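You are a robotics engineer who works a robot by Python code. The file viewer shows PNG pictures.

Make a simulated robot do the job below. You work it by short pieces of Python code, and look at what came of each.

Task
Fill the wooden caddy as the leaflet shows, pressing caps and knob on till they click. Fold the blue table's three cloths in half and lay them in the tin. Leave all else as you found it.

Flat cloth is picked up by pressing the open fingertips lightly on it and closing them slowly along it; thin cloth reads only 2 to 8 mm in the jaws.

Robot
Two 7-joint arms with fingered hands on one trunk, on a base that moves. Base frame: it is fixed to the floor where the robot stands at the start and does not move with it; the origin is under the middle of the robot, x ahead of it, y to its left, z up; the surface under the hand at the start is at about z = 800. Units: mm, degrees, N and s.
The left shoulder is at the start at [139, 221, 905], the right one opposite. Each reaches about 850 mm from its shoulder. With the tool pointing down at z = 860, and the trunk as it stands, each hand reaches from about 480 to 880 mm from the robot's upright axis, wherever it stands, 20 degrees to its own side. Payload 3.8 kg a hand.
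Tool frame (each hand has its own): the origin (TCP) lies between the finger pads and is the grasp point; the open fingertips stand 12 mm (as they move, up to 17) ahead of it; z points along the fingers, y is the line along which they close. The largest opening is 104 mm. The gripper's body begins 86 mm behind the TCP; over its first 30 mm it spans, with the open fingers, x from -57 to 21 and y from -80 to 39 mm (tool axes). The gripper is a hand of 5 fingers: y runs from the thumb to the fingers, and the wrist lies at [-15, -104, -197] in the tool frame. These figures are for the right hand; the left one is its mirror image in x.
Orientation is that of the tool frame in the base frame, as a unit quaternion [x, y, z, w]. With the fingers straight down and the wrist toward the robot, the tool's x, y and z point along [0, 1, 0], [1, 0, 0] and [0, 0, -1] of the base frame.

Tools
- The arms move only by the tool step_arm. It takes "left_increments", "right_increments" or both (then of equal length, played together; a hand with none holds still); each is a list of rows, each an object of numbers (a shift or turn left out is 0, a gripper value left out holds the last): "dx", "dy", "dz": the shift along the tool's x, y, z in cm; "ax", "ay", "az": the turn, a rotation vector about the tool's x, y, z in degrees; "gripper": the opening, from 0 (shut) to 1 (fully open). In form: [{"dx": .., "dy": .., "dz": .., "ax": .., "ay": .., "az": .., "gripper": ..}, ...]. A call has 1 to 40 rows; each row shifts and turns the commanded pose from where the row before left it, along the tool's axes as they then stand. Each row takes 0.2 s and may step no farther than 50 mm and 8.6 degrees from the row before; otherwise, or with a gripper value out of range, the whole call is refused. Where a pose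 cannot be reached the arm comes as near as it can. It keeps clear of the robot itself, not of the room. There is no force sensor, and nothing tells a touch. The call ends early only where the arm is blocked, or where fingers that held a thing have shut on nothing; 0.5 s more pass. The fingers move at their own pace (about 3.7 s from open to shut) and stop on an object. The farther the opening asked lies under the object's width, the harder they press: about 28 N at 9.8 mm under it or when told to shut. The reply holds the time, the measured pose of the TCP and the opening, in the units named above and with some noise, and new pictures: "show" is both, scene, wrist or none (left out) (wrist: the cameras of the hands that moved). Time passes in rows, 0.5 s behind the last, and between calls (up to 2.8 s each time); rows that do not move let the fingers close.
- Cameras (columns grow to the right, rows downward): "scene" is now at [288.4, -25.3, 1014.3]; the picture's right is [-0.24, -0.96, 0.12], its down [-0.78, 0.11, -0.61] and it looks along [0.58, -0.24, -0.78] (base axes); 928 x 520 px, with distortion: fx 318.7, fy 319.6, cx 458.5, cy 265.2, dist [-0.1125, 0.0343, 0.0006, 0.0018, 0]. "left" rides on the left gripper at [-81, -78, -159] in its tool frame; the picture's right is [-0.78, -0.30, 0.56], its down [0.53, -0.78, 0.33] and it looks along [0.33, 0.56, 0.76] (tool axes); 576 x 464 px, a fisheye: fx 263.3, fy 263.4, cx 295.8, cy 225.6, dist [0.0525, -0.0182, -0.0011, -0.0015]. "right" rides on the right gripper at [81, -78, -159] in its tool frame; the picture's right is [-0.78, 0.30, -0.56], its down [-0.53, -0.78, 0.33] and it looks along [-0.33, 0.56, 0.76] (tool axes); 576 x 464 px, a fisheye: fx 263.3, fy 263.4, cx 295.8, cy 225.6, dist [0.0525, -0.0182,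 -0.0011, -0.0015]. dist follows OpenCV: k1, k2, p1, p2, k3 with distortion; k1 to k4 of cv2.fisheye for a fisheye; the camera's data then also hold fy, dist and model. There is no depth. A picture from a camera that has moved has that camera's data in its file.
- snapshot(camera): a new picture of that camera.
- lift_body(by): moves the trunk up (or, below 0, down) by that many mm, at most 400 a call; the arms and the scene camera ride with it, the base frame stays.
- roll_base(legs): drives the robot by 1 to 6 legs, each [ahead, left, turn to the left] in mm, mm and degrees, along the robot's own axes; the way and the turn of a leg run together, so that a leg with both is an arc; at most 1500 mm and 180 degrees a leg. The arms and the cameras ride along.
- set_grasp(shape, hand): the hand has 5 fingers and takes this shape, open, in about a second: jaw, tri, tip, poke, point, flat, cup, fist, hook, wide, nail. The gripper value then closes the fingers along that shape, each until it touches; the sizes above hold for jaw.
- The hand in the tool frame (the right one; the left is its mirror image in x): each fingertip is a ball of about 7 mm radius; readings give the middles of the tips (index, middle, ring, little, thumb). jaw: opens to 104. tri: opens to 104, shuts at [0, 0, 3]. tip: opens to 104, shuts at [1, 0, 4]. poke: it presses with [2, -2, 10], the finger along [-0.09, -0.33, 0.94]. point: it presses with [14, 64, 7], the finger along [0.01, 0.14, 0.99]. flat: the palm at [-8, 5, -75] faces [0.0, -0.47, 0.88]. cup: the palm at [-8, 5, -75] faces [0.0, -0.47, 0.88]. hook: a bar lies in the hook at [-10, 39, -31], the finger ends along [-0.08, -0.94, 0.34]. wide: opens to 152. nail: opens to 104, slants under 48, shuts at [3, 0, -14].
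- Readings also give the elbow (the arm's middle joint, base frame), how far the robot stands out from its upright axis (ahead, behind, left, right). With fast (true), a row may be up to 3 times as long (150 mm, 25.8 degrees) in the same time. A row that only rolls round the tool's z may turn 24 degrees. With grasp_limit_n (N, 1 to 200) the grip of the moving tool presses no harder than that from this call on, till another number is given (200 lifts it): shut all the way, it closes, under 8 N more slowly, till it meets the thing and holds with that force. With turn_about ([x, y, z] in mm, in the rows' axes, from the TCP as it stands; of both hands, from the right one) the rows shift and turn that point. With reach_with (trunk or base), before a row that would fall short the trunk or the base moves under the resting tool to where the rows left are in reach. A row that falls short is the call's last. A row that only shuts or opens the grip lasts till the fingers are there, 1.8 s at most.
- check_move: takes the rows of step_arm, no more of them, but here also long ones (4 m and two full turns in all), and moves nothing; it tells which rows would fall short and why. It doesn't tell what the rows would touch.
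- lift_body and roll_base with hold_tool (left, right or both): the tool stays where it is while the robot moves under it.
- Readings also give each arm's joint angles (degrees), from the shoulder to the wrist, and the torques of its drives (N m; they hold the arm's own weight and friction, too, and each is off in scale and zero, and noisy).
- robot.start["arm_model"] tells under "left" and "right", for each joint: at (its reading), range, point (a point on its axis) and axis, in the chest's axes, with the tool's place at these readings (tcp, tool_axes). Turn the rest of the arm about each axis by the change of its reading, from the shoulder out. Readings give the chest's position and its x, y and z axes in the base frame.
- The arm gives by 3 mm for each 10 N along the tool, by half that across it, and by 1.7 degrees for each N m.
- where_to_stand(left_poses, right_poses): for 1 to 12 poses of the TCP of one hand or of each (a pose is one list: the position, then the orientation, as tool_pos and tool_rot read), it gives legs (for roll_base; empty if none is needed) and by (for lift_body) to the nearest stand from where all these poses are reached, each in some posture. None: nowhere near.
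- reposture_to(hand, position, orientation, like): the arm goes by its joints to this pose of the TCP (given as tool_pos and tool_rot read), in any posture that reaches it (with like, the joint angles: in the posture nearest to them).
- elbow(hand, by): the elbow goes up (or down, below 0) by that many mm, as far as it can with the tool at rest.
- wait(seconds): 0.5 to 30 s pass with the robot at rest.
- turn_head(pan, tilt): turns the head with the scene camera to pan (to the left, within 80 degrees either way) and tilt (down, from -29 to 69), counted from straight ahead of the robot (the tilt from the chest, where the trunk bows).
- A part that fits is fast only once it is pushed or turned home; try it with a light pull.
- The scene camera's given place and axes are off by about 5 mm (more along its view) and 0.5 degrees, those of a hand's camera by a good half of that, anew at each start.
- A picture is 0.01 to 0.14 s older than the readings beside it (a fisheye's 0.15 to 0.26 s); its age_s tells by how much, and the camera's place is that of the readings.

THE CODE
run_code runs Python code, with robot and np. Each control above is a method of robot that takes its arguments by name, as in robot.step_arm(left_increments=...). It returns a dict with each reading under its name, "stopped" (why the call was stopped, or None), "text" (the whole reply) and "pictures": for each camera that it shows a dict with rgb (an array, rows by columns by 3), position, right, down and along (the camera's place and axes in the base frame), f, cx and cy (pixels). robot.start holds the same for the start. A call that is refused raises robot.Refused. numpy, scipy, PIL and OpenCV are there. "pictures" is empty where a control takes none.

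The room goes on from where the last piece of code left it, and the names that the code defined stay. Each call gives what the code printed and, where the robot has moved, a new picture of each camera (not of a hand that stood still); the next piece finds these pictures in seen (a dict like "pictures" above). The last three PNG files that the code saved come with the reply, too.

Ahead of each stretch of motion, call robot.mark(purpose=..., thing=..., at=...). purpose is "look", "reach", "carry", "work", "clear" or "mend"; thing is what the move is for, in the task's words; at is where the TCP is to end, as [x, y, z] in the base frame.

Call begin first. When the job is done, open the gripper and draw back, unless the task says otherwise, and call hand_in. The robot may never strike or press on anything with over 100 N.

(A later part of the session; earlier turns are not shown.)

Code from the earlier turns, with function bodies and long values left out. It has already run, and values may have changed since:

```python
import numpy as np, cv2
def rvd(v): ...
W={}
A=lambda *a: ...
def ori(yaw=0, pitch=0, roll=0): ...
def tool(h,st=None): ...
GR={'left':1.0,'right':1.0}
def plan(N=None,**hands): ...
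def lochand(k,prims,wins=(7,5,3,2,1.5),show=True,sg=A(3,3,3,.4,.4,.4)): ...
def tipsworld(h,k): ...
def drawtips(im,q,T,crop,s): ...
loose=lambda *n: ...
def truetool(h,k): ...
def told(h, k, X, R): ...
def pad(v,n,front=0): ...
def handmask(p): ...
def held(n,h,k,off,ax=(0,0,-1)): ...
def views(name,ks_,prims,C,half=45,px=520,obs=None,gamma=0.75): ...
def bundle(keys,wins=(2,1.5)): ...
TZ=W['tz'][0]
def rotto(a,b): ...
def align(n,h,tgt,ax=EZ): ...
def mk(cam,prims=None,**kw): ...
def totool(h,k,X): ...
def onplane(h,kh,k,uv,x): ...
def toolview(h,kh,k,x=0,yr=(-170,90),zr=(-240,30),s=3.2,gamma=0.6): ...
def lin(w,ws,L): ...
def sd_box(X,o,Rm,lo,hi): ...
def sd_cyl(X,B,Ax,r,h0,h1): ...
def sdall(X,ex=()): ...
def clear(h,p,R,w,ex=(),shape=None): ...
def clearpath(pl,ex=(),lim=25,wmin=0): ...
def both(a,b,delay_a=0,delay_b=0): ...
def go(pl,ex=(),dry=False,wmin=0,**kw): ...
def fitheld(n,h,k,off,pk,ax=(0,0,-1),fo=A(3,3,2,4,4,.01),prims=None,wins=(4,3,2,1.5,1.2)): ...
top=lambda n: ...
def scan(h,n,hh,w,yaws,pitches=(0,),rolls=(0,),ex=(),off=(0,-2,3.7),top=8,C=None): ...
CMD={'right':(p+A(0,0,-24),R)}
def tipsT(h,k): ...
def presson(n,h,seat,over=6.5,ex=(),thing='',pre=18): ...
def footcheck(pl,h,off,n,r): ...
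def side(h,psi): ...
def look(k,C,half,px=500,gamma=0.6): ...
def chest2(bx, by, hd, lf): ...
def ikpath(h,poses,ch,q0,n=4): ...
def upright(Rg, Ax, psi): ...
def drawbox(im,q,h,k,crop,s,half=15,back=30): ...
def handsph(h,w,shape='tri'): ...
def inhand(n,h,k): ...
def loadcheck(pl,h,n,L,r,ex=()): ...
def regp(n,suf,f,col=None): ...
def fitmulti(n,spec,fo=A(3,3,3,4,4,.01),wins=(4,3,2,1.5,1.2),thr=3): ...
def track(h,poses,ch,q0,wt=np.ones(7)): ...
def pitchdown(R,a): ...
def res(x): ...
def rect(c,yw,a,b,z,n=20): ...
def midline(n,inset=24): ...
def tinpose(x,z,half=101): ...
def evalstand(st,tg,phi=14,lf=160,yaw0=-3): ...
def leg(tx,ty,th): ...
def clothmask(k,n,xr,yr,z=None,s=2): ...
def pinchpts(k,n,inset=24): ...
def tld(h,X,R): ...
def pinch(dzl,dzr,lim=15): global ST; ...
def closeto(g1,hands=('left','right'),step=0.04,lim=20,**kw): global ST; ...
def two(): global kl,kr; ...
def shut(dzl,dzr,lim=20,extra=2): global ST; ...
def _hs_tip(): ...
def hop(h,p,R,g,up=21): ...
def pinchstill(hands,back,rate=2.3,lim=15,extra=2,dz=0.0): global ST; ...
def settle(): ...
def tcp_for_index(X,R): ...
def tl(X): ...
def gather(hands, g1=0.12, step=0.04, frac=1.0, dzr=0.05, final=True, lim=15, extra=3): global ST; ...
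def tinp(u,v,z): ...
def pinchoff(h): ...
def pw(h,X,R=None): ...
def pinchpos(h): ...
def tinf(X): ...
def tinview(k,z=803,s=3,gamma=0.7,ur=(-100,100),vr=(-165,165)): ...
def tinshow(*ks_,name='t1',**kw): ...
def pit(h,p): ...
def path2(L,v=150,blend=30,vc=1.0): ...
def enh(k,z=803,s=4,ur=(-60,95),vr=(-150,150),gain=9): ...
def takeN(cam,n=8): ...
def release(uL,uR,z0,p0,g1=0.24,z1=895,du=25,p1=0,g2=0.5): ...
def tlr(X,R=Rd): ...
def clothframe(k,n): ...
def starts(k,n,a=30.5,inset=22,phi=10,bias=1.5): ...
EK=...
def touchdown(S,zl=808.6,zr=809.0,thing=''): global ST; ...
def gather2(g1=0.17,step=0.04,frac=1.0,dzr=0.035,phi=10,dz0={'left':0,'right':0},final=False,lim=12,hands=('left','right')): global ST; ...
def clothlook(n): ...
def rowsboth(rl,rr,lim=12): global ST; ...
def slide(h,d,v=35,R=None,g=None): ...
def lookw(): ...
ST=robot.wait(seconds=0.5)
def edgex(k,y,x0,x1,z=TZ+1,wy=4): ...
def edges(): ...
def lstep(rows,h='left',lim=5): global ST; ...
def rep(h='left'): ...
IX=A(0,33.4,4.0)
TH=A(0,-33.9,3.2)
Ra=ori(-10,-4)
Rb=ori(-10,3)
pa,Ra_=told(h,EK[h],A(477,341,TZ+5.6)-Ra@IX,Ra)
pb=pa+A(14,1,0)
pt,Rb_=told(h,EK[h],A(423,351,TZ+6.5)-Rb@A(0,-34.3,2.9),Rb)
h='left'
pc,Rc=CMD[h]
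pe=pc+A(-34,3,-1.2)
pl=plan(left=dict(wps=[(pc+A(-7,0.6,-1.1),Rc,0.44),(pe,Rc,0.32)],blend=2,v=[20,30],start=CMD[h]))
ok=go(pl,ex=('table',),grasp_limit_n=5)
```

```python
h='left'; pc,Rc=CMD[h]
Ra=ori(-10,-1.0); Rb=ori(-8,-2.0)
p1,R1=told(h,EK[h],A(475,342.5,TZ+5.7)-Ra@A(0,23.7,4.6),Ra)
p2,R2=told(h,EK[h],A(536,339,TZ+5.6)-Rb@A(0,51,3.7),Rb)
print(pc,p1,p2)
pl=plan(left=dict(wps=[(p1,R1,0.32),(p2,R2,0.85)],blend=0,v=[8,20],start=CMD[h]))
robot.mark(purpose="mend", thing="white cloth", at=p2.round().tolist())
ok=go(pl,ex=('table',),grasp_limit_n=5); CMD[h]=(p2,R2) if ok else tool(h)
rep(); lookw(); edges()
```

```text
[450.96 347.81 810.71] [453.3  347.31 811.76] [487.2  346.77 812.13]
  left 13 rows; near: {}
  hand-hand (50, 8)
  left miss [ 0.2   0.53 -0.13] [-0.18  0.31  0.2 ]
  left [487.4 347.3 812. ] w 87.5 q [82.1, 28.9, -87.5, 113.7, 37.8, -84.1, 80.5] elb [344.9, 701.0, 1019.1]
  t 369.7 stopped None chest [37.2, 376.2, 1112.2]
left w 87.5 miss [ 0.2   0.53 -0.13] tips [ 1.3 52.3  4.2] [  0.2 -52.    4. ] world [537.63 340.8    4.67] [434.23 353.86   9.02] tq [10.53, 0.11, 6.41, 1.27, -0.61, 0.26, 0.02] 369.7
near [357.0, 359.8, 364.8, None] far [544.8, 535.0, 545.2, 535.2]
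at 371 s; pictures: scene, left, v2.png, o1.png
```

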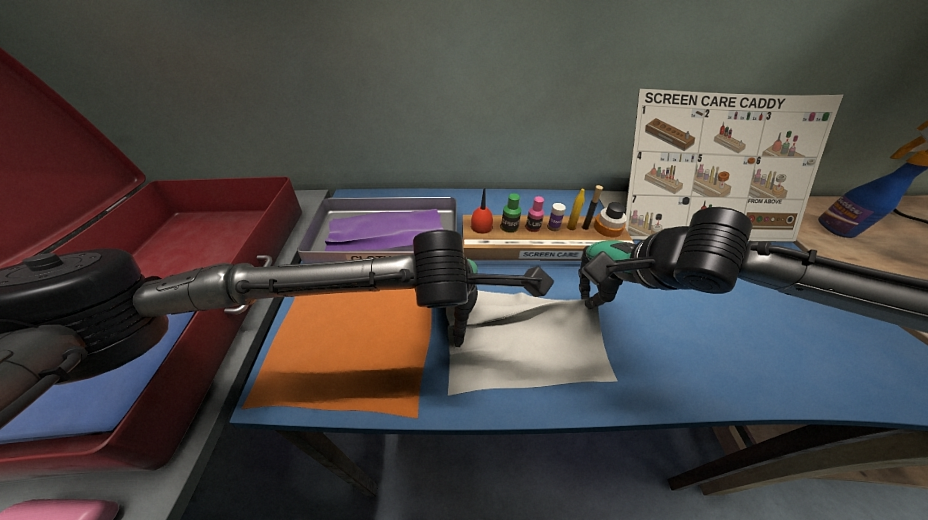

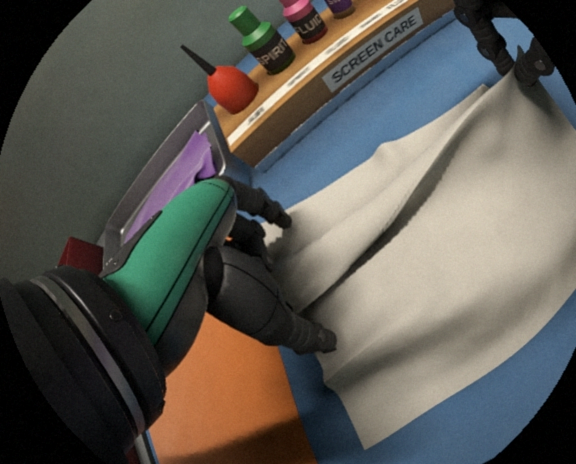

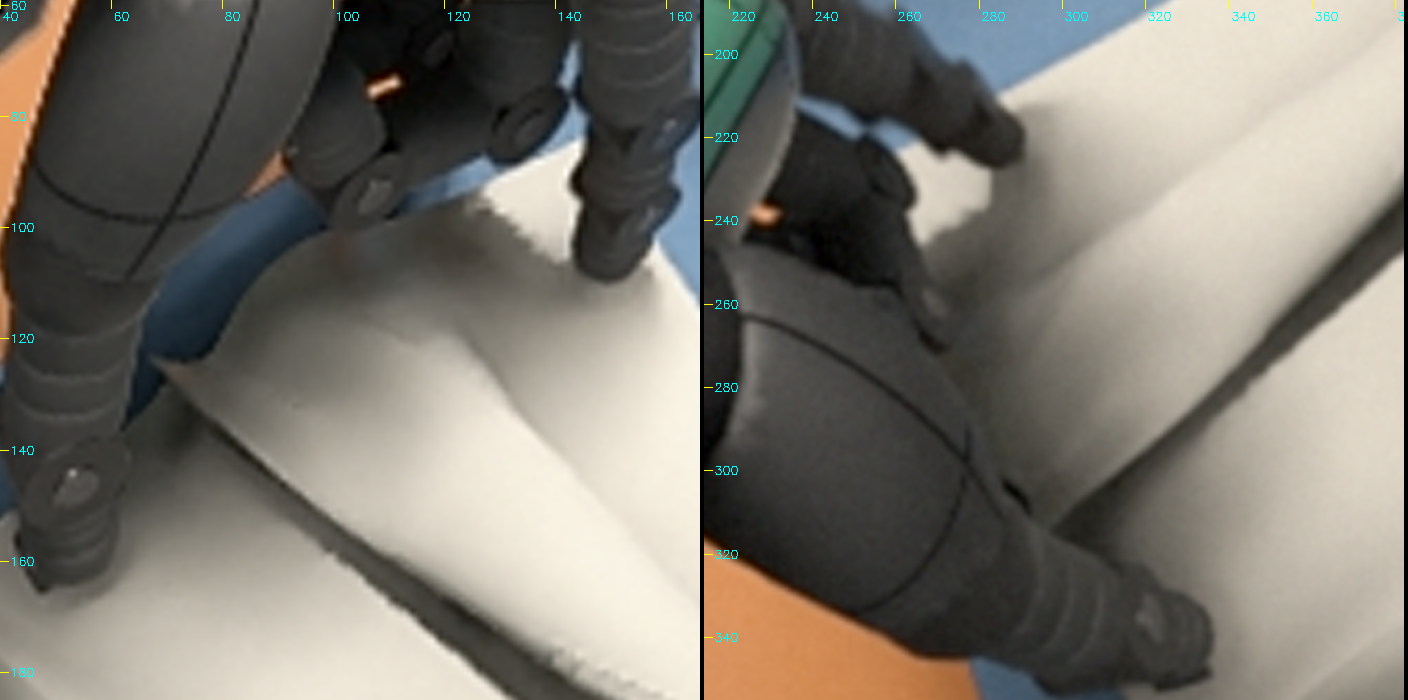

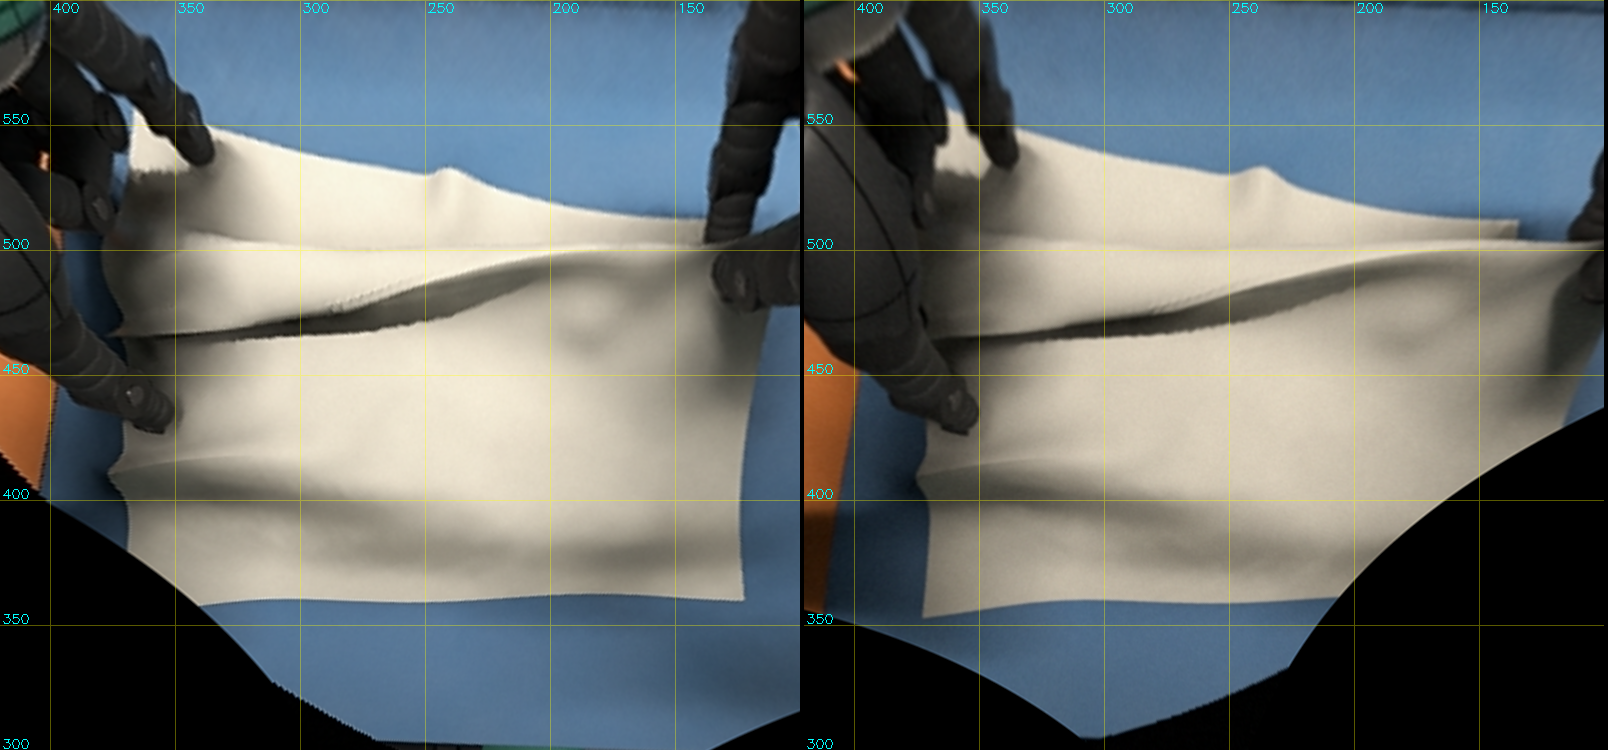

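```python
h='left'; pc,Rc=CMD[h]
Ra=ori(-8,10); TH=A(0.2,-52,3.6)
p1,R1=told(h,EK[h],A(386,352,TZ+6.2)-Ra@TH,Ra)
p2=p1+A(-31,-5,0)
print(pc,p1,p2)
pl=plan(left=dict(wps=[(pc+A(0,0,20),Rc,0.85),(p1+A(0,0,18),R1,0.85),(p1+A(0,0,4),R1,0.85),(p1,R1,0.85),(p2,R1,0.85)],blend=[8,7,1,0],v=[60,90,50,14,28],start=CMD[h]))
robot.mark(purpose="mend", thing="white cloth", at=p2.round().tolist())
ok=go(pl,ex=('table',),grasp_limit_n=5); CMD[h]=(p2,R1) if ok else tool(h)
rep(); lookw(); edges()
```

```text
[487.2  346.77 812.13] [437.07 345.53 819.71] [406.07 340.53 819.71]
  left 15 rows; near: {}
  hand-hand (43, 2)
  left miss [ 0.83  0.37 -0.41] [-0.04  0.1   0.2 ]
  left [406.9 340.9 819.3] w 88.5 q [79.8, 27.6, -96.3, 131.3, 18.6, -97.2, 95.6] elb [341.2, 694.9, 1005.1]
  t 375.0 stopped None chest [36.5, 376.3, 1113.2]
left w 88.5 miss [ 0.83  0.37 -0.41] tips [ 0.1 51.1  4.1] [ -0.2 -51.8   2.9] world [456.48 333.3   23.12] [355.8  346.78   6.59] tq [8.35, -1.41, 4.83, 2.12, -0.5, 0.16, -0.03] 375.0
near [330.8, 344.8, 364.5, 310.5] far [544.8, 536.8, 543.0, 535.2]
at 375 s; pictures: scene, left, v2.png, o1.png
```

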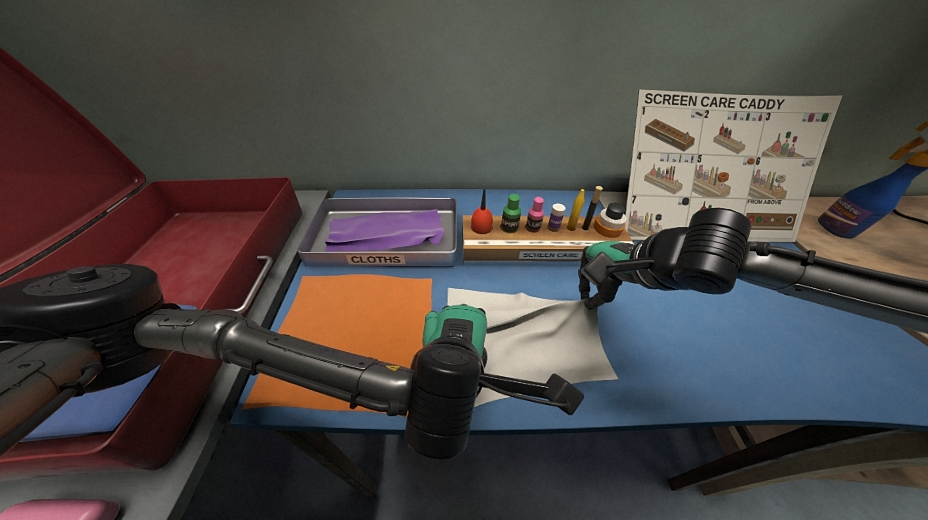

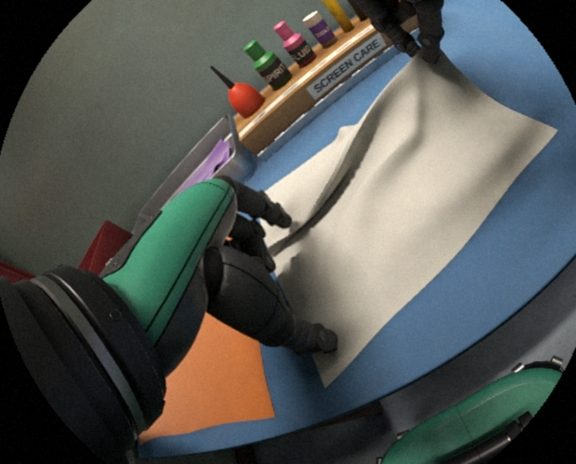

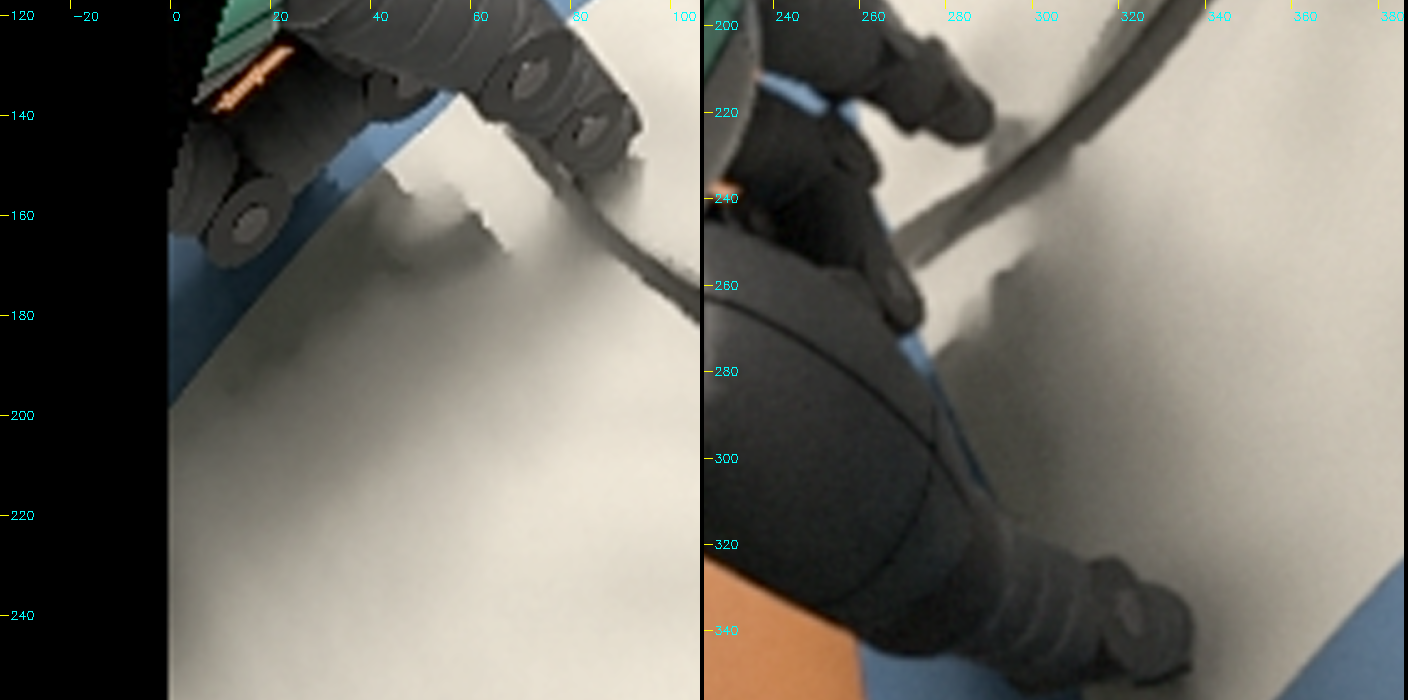

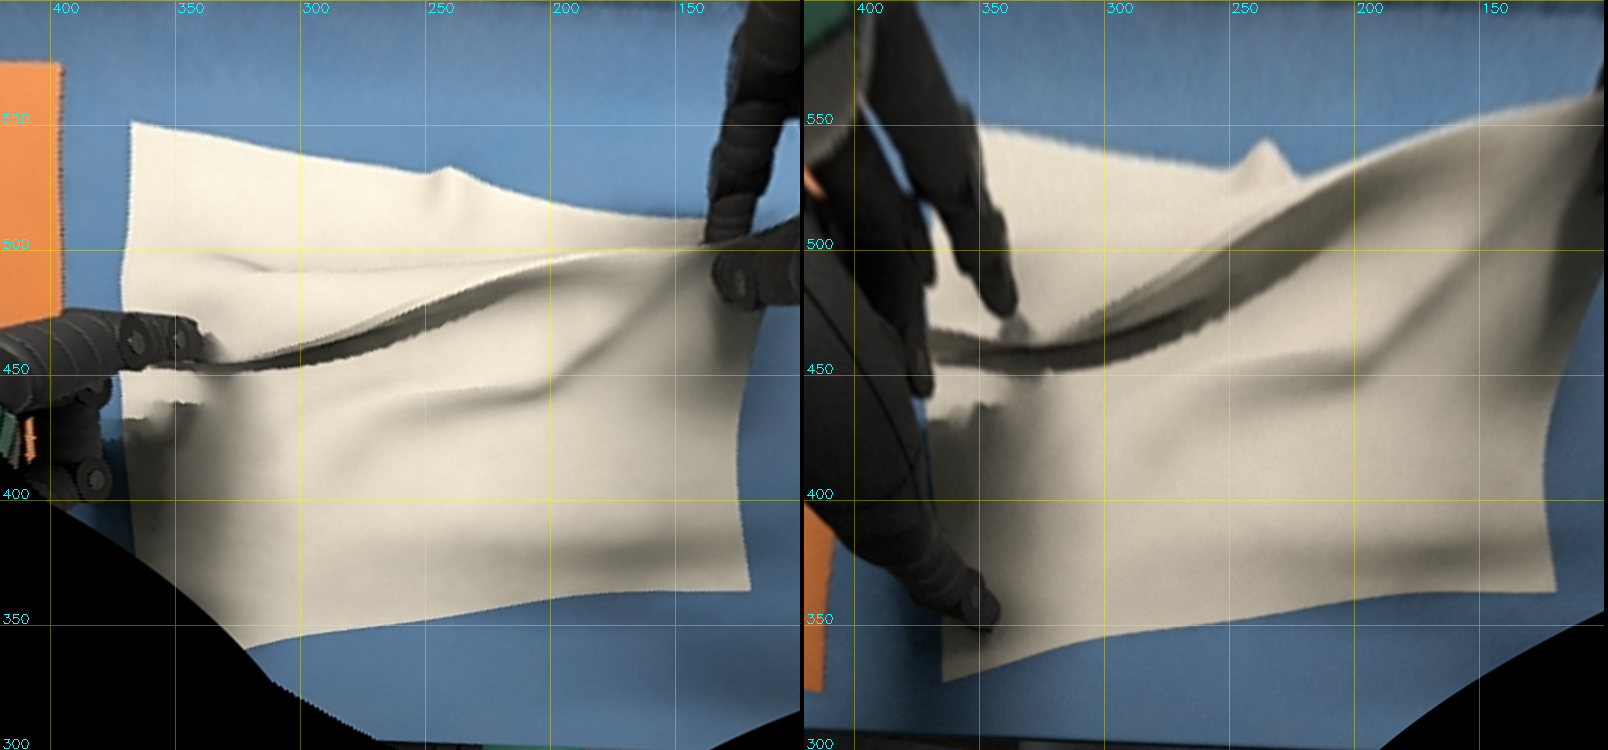

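```python
h='left'; pc,Rc=CMD[h]
Ra=ori(-10,-1.5); Rb=ori(-10,-0.1); IX=A(0,33,4.1)
p1,R1=told(h,EK[h],A(472,341,TZ+10)-Ra@IX,Ra)
p2,R2=told(h,EK[h],A(476,341,TZ+5.3)-Rb@IX,Rb)
print(pc,p1,p2)
pl=plan(left=dict(wps=[(pc+A(2,0,12),Rc,0.8),(p1+A(0,0,14),R1,0.495),(p1,R1,0.495),(p2,R2,0.495)],blend=[5,6,2],v=[50,70,45,14],start=CMD[h]))
robot.mark(purpose="reach", thing="white cloth", at=p2.round().tolist())
ok=go(pl,ex=('table',),grasp_limit_n=5); CMD[h]=(p2,R2) if ok else tool(h)
rep(); lookw(); edges()
```

```text
[406.07 340.53 819.71] [441.2  347.41 816.02] [445.02 347.44 810.5 ]
  left 13 rows; near: {}
  hand-hand (73, 4)
  left miss [-0.22  0.06  0.5 ] [0.01 0.16 0.25]
  left [444.8 347.5 811. ] w 51.4 q [80.5, 30.4, -89.6, 122.3, 33.1, -87.5, 84.6] elb [338.9, 707.9, 1013.0]
  t 377.9 stopped None chest [36.0, 376.2, 1113.3]
left w 51.4 miss [-0.22  0.06  0.5 ] tips [-0.2 32.2  3.7] [  0.8 -33.6   3.3] world [474.97 341.14   6.11] [410.29 353.27   6.81] tq [9.7, -0.29, 5.43, 0.98, -0.67, 0.12, -0.03] 377.9
near [332.2, 345.2, 364.5, 310.2] far [543.0, 536.0, 542.2, 535.5]
at 378 s; pictures: scene, left, v2.png, o1.png
```

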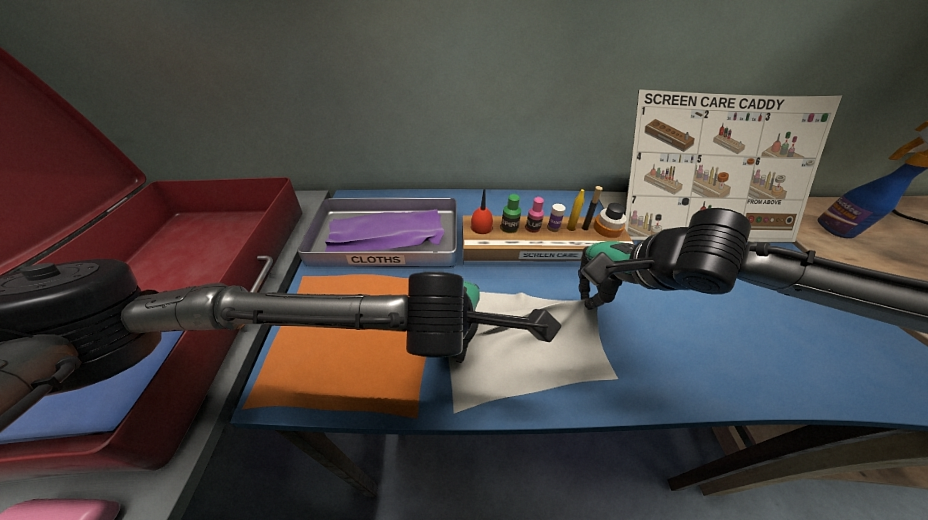

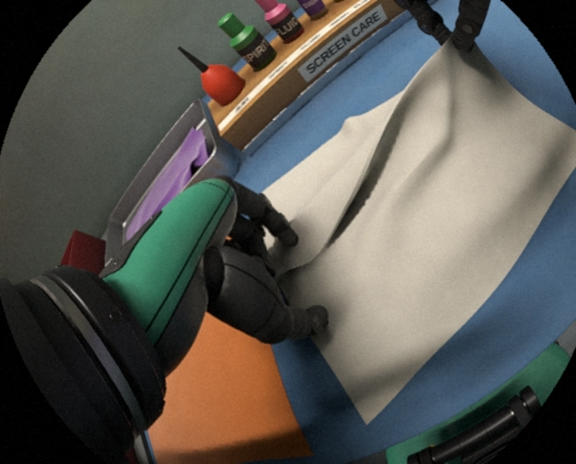

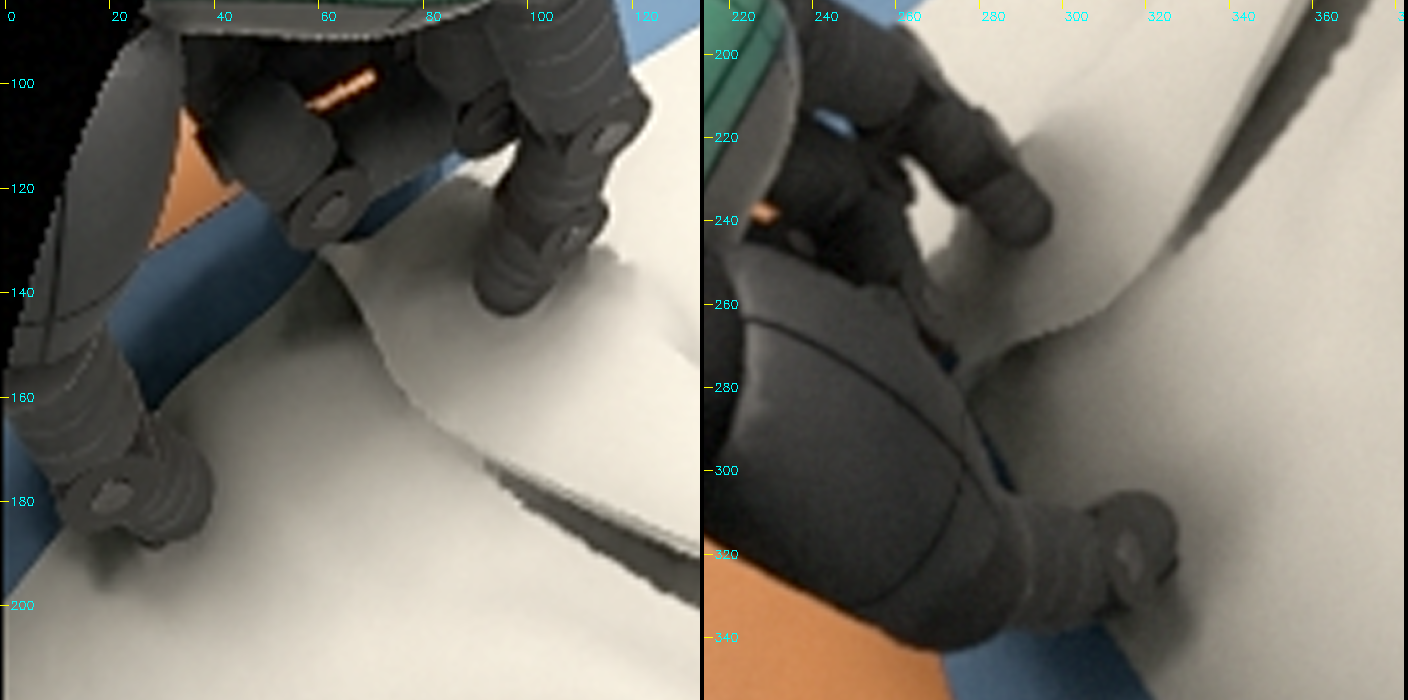

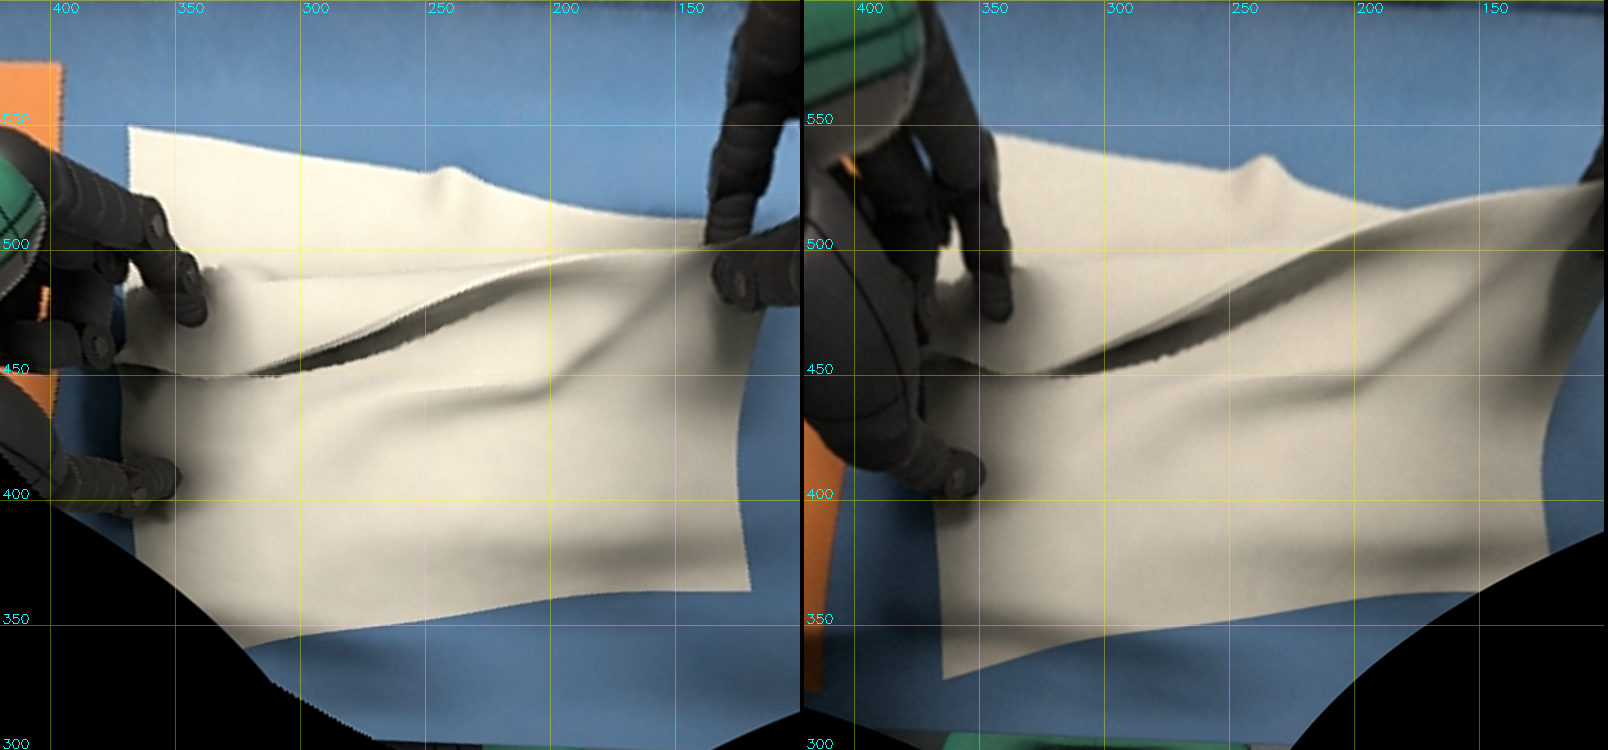

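```python
def kdiff(h='left'):
    T=np.array(ST[h+'_fingertips']); tp,tR=tool(h); e=W['e_'+EK[h]]; Rt=rvd(e[3:])@tR
    sp=T[0][1]-T[4][1]; s=Rt[2,1]
    return (Rt@T[4])[2]-20*s-(Rt@T[0])[2],sp,T
def feed(g1,dth,dz=0.0,frac=1.0,extra=0.0,n=None,h='left',lim=5):
    # close to g1; the hand follows so that the index stays (frac=1) or the thumb (frac=-1); dth: pitch up about the index
    g0=GR[h]; n=n or max(1,int(np.ceil((g0-g1)/0.036))); b=((g0-g1)*103/2*frac+extra)/n; yi=ST[h+'_fingertips'][0][1]; rows=[]
    for i in range(n):
        f=(0.5 if n>1 else 1.0) if i<2 else 0; th=dth*f; s=CMD[h][1][2,1]
        rows.append({'gripper':round(g0-(g0-g1)*(i+1)/n,4),'ax':-th,'dy':b/10,'dz':(yi*np.radians(th)+dz*f+b*s)/10+1e-4})
    lstep(rows,h,lim); print('K-i',kdiff(h)[0].round(2))
print(kdiff()[0])
feed(0.36,1.2,dz=0.2,extra=2.5)
lookw(); edges()
```

```text
0.7857096571431961
left w 34.3 miss [-0.14  0.18  1.15] tips [-0.9 19.2  2.7] [  0.2 -24.5   2.4] world [471.54 341.1    7.47] [428.68 349.7    7.05] tq [9.43, -0.11, 5.19, 0.92, -1.07, 0.23, 0.02] 379.3
K-i -0.75
near [348.8, 354.2, 364.2, None] far [543.0, 536.2, 542.2, 535.8]
at 379 s; pictures: scene, left, v2.png, o1.png
```

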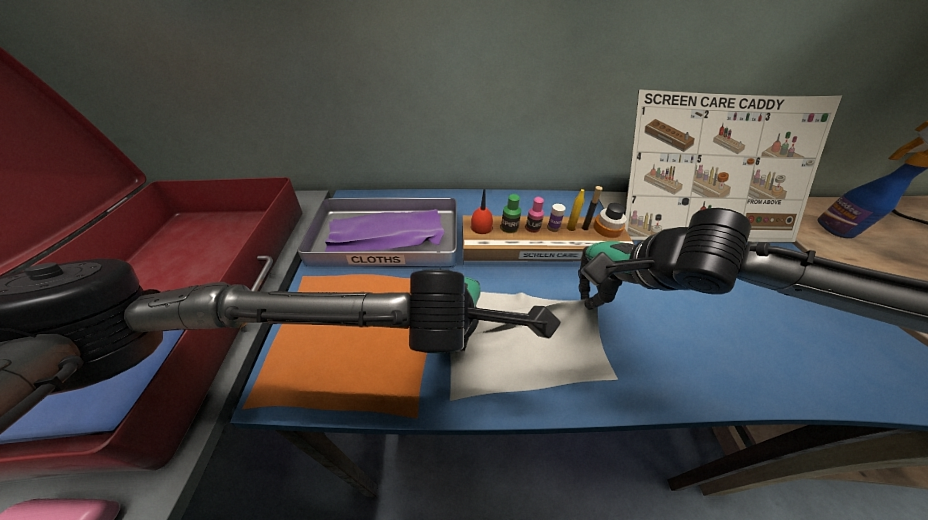

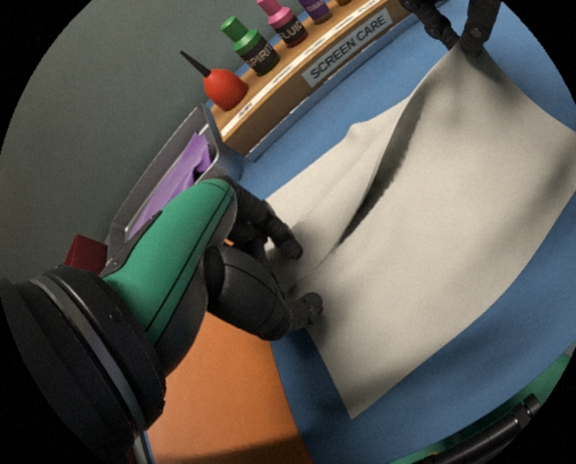

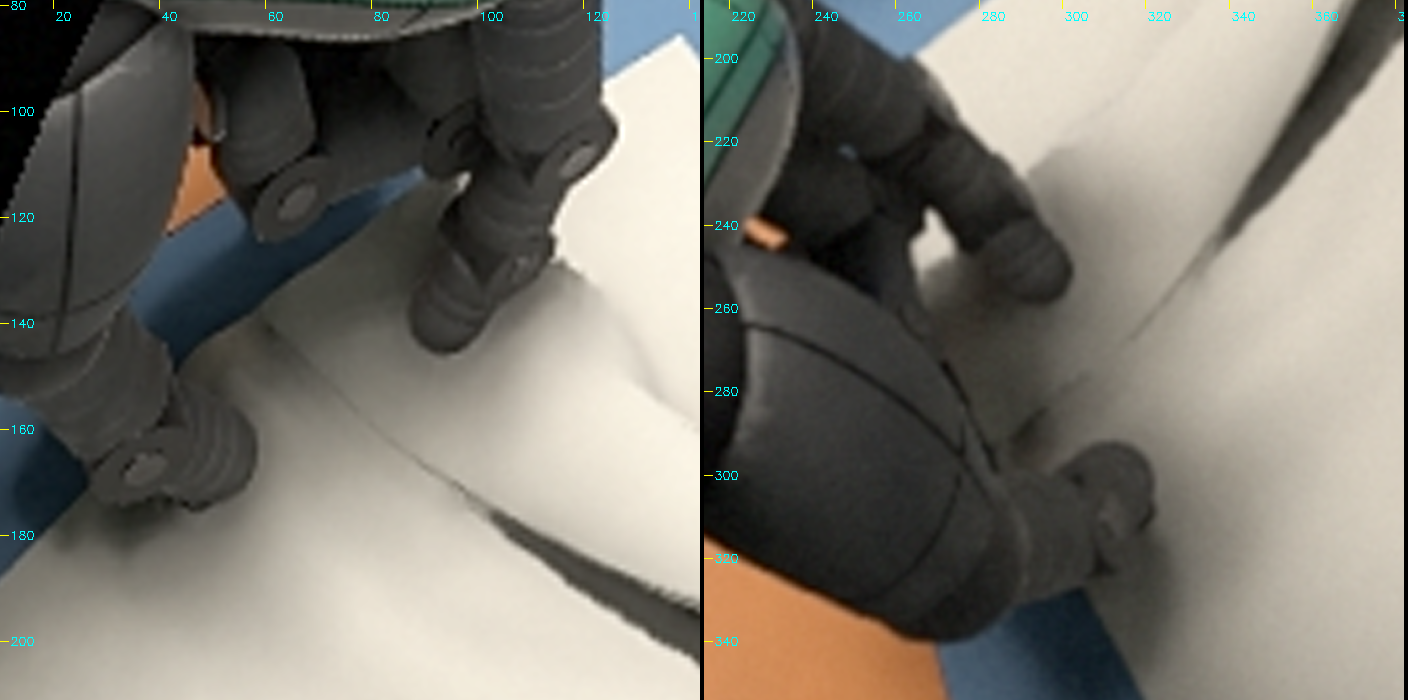

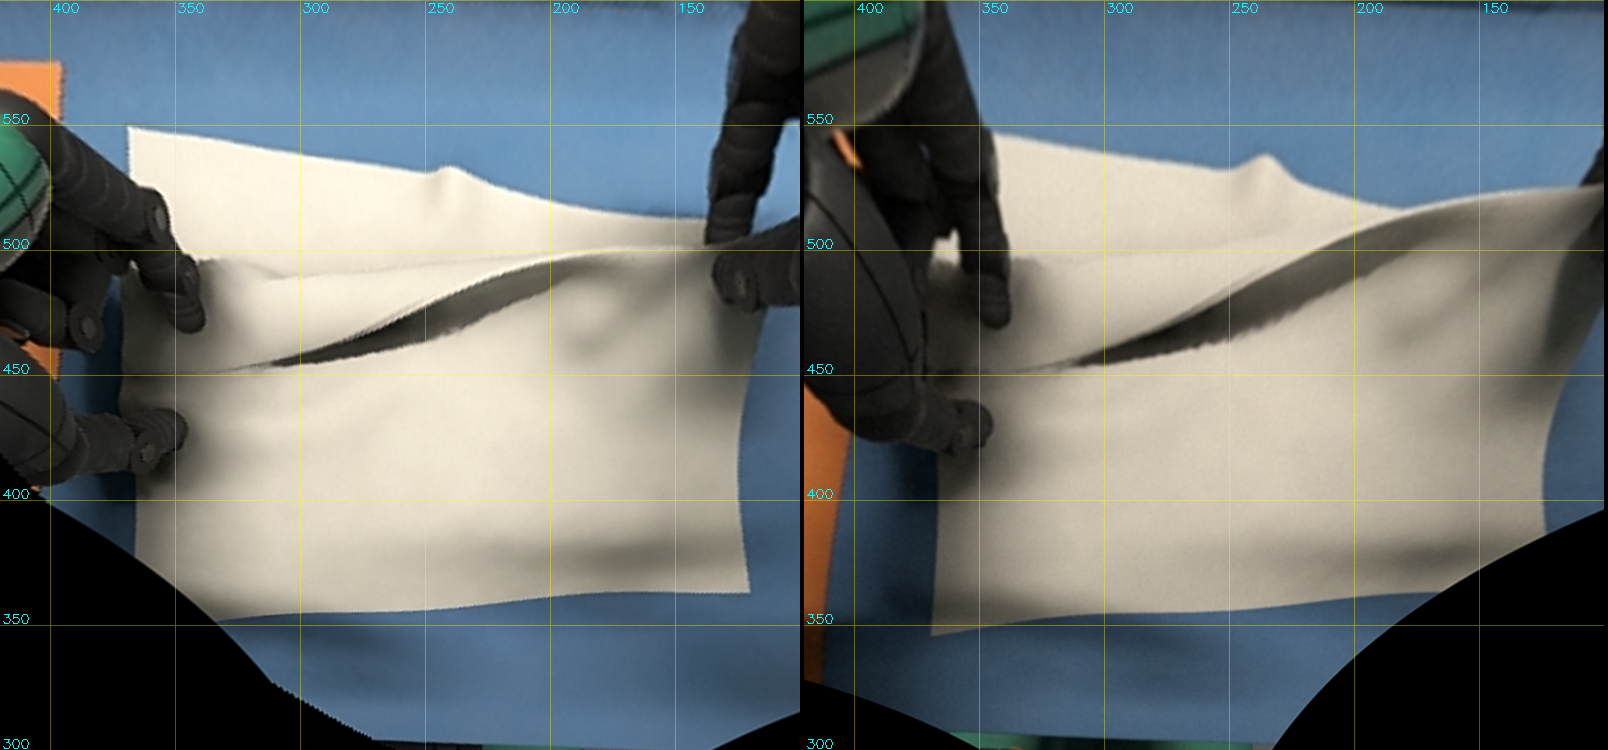

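```python
h='left'; pc,Rc=CMD[h]
def byth(X,pitch,g,yaw=-10,zt=3.1):
    R=ori(yaw,pitch); return told('left',EK['left'],A(*X)-R@A(0,-(8+51.5*g),zt),R)+(g,)
w1=byth((428.7,349.7,TZ+8.2),4.0,0.38); w2=byth((428,349.7,TZ+8.2),3.0,0.41); w3=byth((428,349.7,TZ+6.6),-0.4,0.42); w4=byth((428,349.7,TZ+6.7),-0.4,0.72,yaw=-7)
print(pc,[w[0] for w in(w1,w2,w3,w4)])
pl=plan(left=dict(wps=[w1,w2,w3],blend=0,v=8,start=CMD[h]))
robot.mark(purpose="mend", thing="white cloth", at=w4[0].round().tolist())
ok=go(pl,ex=('table',),grasp_limit_n=5); CMD[h]=w3[:2] if ok else tool(h)
rep()
TR=(CMD['right'][0]+A(30,7,-6),CMD['right'][1])
pl=plan(left=dict(wps=[w4],v=14,start=CMD[h]),right=dict(wps=[TR],v=30,start=CMD['right']))
ok=go(pl,ex=('table',)); CMD['left'],CMD['right']=(w4[:2],TR) if ok else (tool('left'),tool('right'))
rep(); print(ST['right_fingertips'][0],ST['right_fingertips'][4]); lookw(); edges()
```

```text
[454.34 345.82 809.75] [array([456.9 , 345.71, 814.23]), array([457.85, 345.42, 813.84]), array([458.73, 345.26, 810.54]), array([474.21, 344.91, 810.53])]
  left 9 rows; near: {}
  hand-hand (55, 8)
  left miss [0.07 0.04 0.66] [-0.27 -0.04  0.09]
  left [458.8 345.3 811.2] w 44.1 q [81.3, 30.0, -89.6, 119.6, 34.1, -85.4, 83.3] elb [341.0, 706.1, 1018.0]
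  t 381.7 stopped None chest [36.0, 376.2, 1113.6]
left w 44.1 miss [0.07 0.04 0.66] tips [-0.1 28.4  4.9] [ -0.1 -29.2   3.1] world [485.2  339.58   5.1 ] [428.47 349.49   7.22] tq [9.08, 1.11, 4.97, 1.42, -0.41, 0.04, -0.02] 381.7
  left 9 rows; near: {}
  right 9 rows; near: {}
  hand-hand (45, 7)
  left miss [ 0.29 -0.11 -0.03] [-0.25 -0.04  0.26]
  right miss [ 0.75 -0.69  0.34] [-0.09 -0.12  0.33]
  left [474.5 344.8 810.5] w 76.6 q [81.1, 28.5, -88.7, 116.3, 34.2, -86.3, 84.2] elb [342.9, 699.0, 1016.1]
  right [498.6 154.1 843.9] w 8.0 q [85.0, 70.2, -84.5, 125.0, 51.7, -61.8, 54.4] elb [179.0, -114.9, 1075.2]
  t 384.0 stopped None chest [36.3, 376.2, 1113.5]
left w 76.6 miss [ 0.29 -0.11 -0.03] tips [-0.1 49.   4.4] [  0.8 -44.7   3.5] world [521.68 338.22   4.78] [428.74 350.11   6.22] tq [10.07, -0.68, 5.41, 1.69, -0.47, 0.13, 0.03] 384.0
[0.7, 7.1, 2.5] [0.2, -6.3, 0.7]
near [348.5, 359.2, None, 330.2] far [560.5, 541.8, 559.8, 541.2]
at 384 s; pictures: scene, right, left, v2.png, o1.png
```

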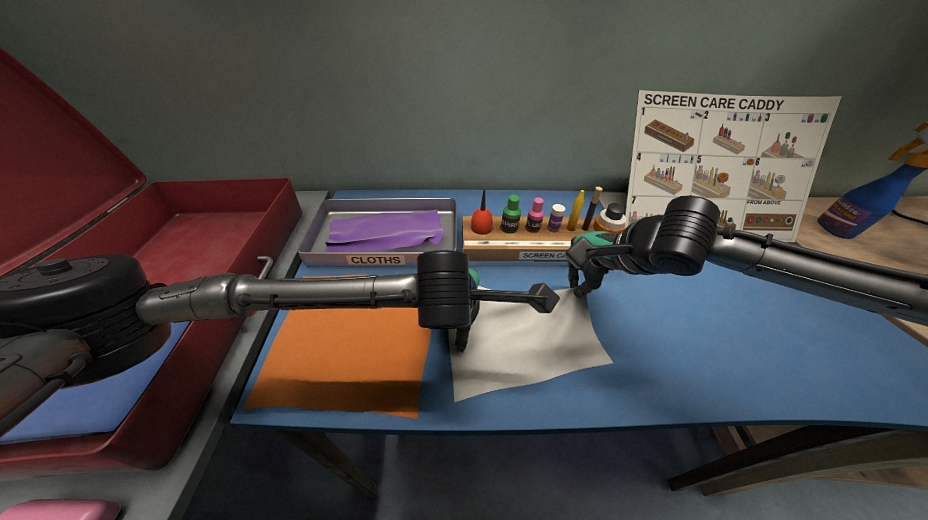

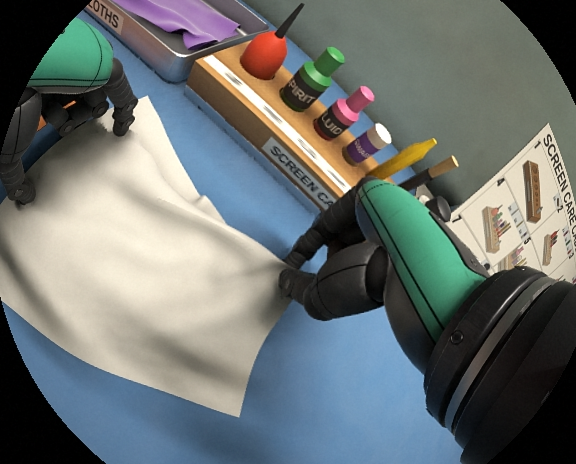

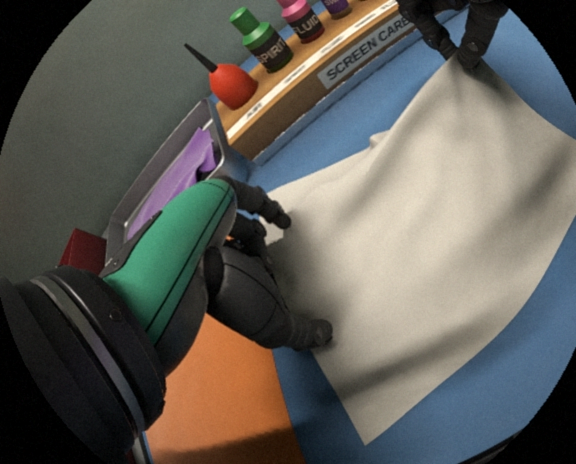

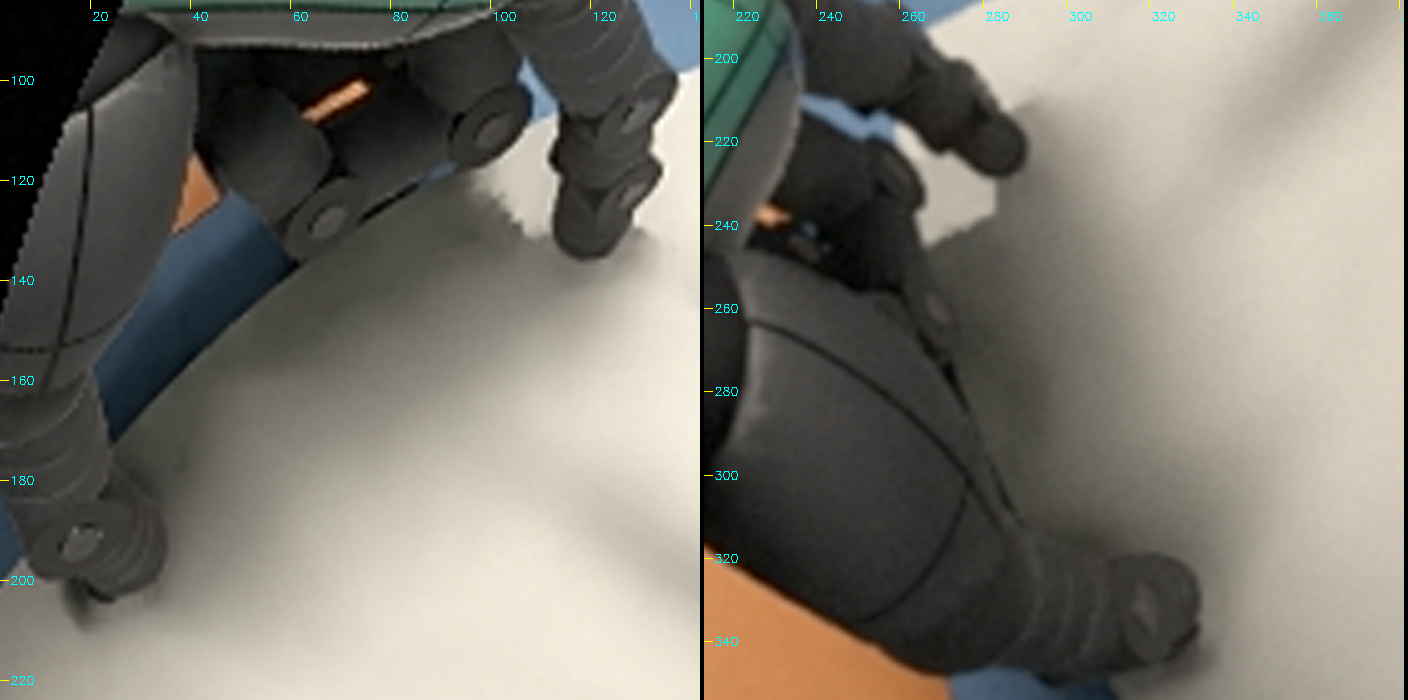

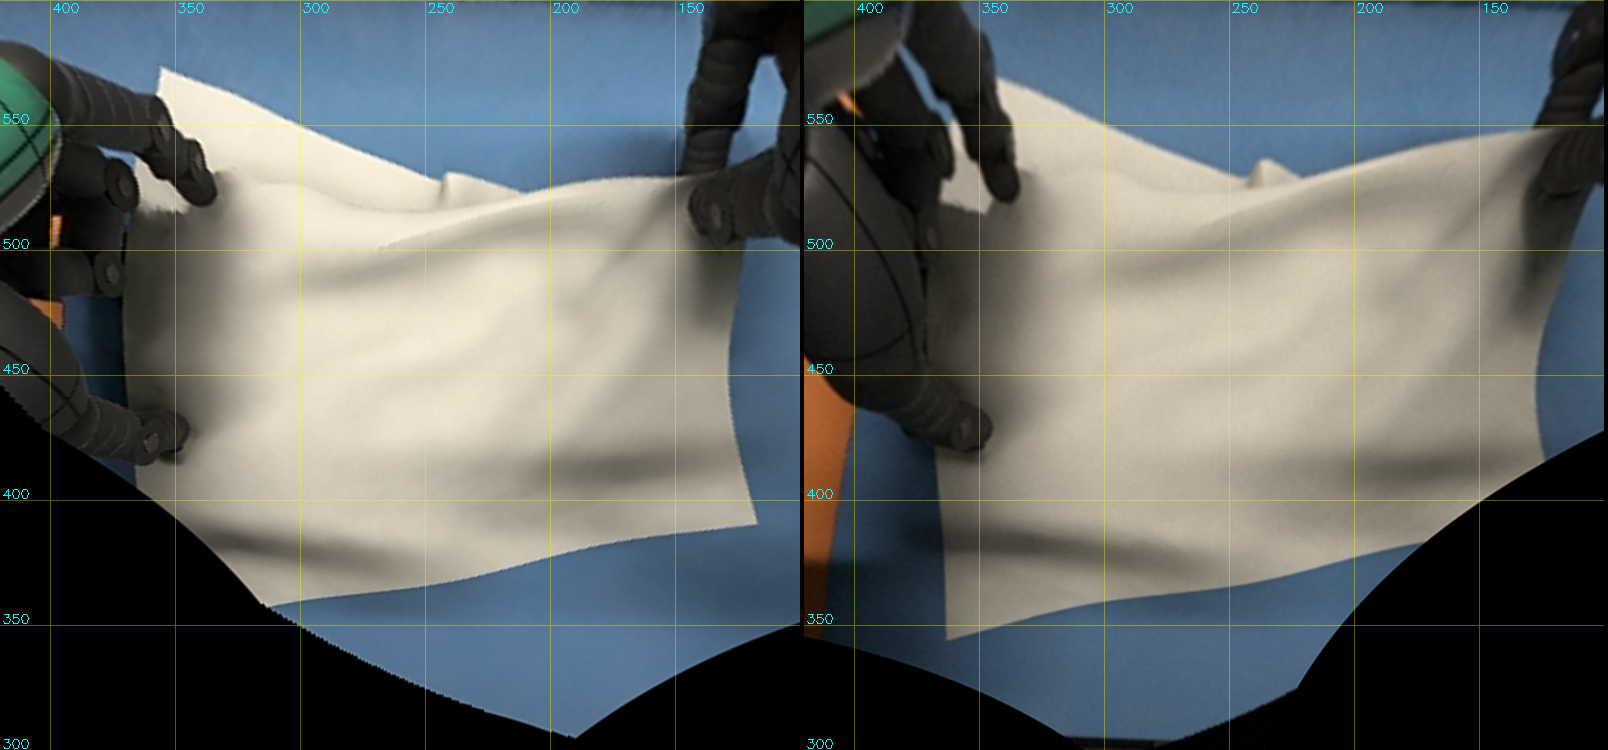

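```python
robot.mark(purpose="reach", thing="white cloth", at=(CMD['left'][0]+A(15,-2,0)).round().tolist())
feed(0.54,0.5,dz=0.5,frac=0.9,extra=3.0)
lookw(); edges()
```

```text
left w 53.2 miss [ 0.73 -0.15  1.73] tips [ 0.1 35.2  3.6] [  0.4 -29.8   3.4] world [519.76 338.62   6.87] [455.24 346.55   6.88] tq [9.1, -1.11, 4.31, 1.46, 0.19, 0.16, -0.03] 385.5
K-i -0.04
near [376.2, 376.5, None, 330.5] far [561.2, 542.0, 560.2, 541.8]
at 386 s; pictures: scene, left, v2.png, o1.png
```

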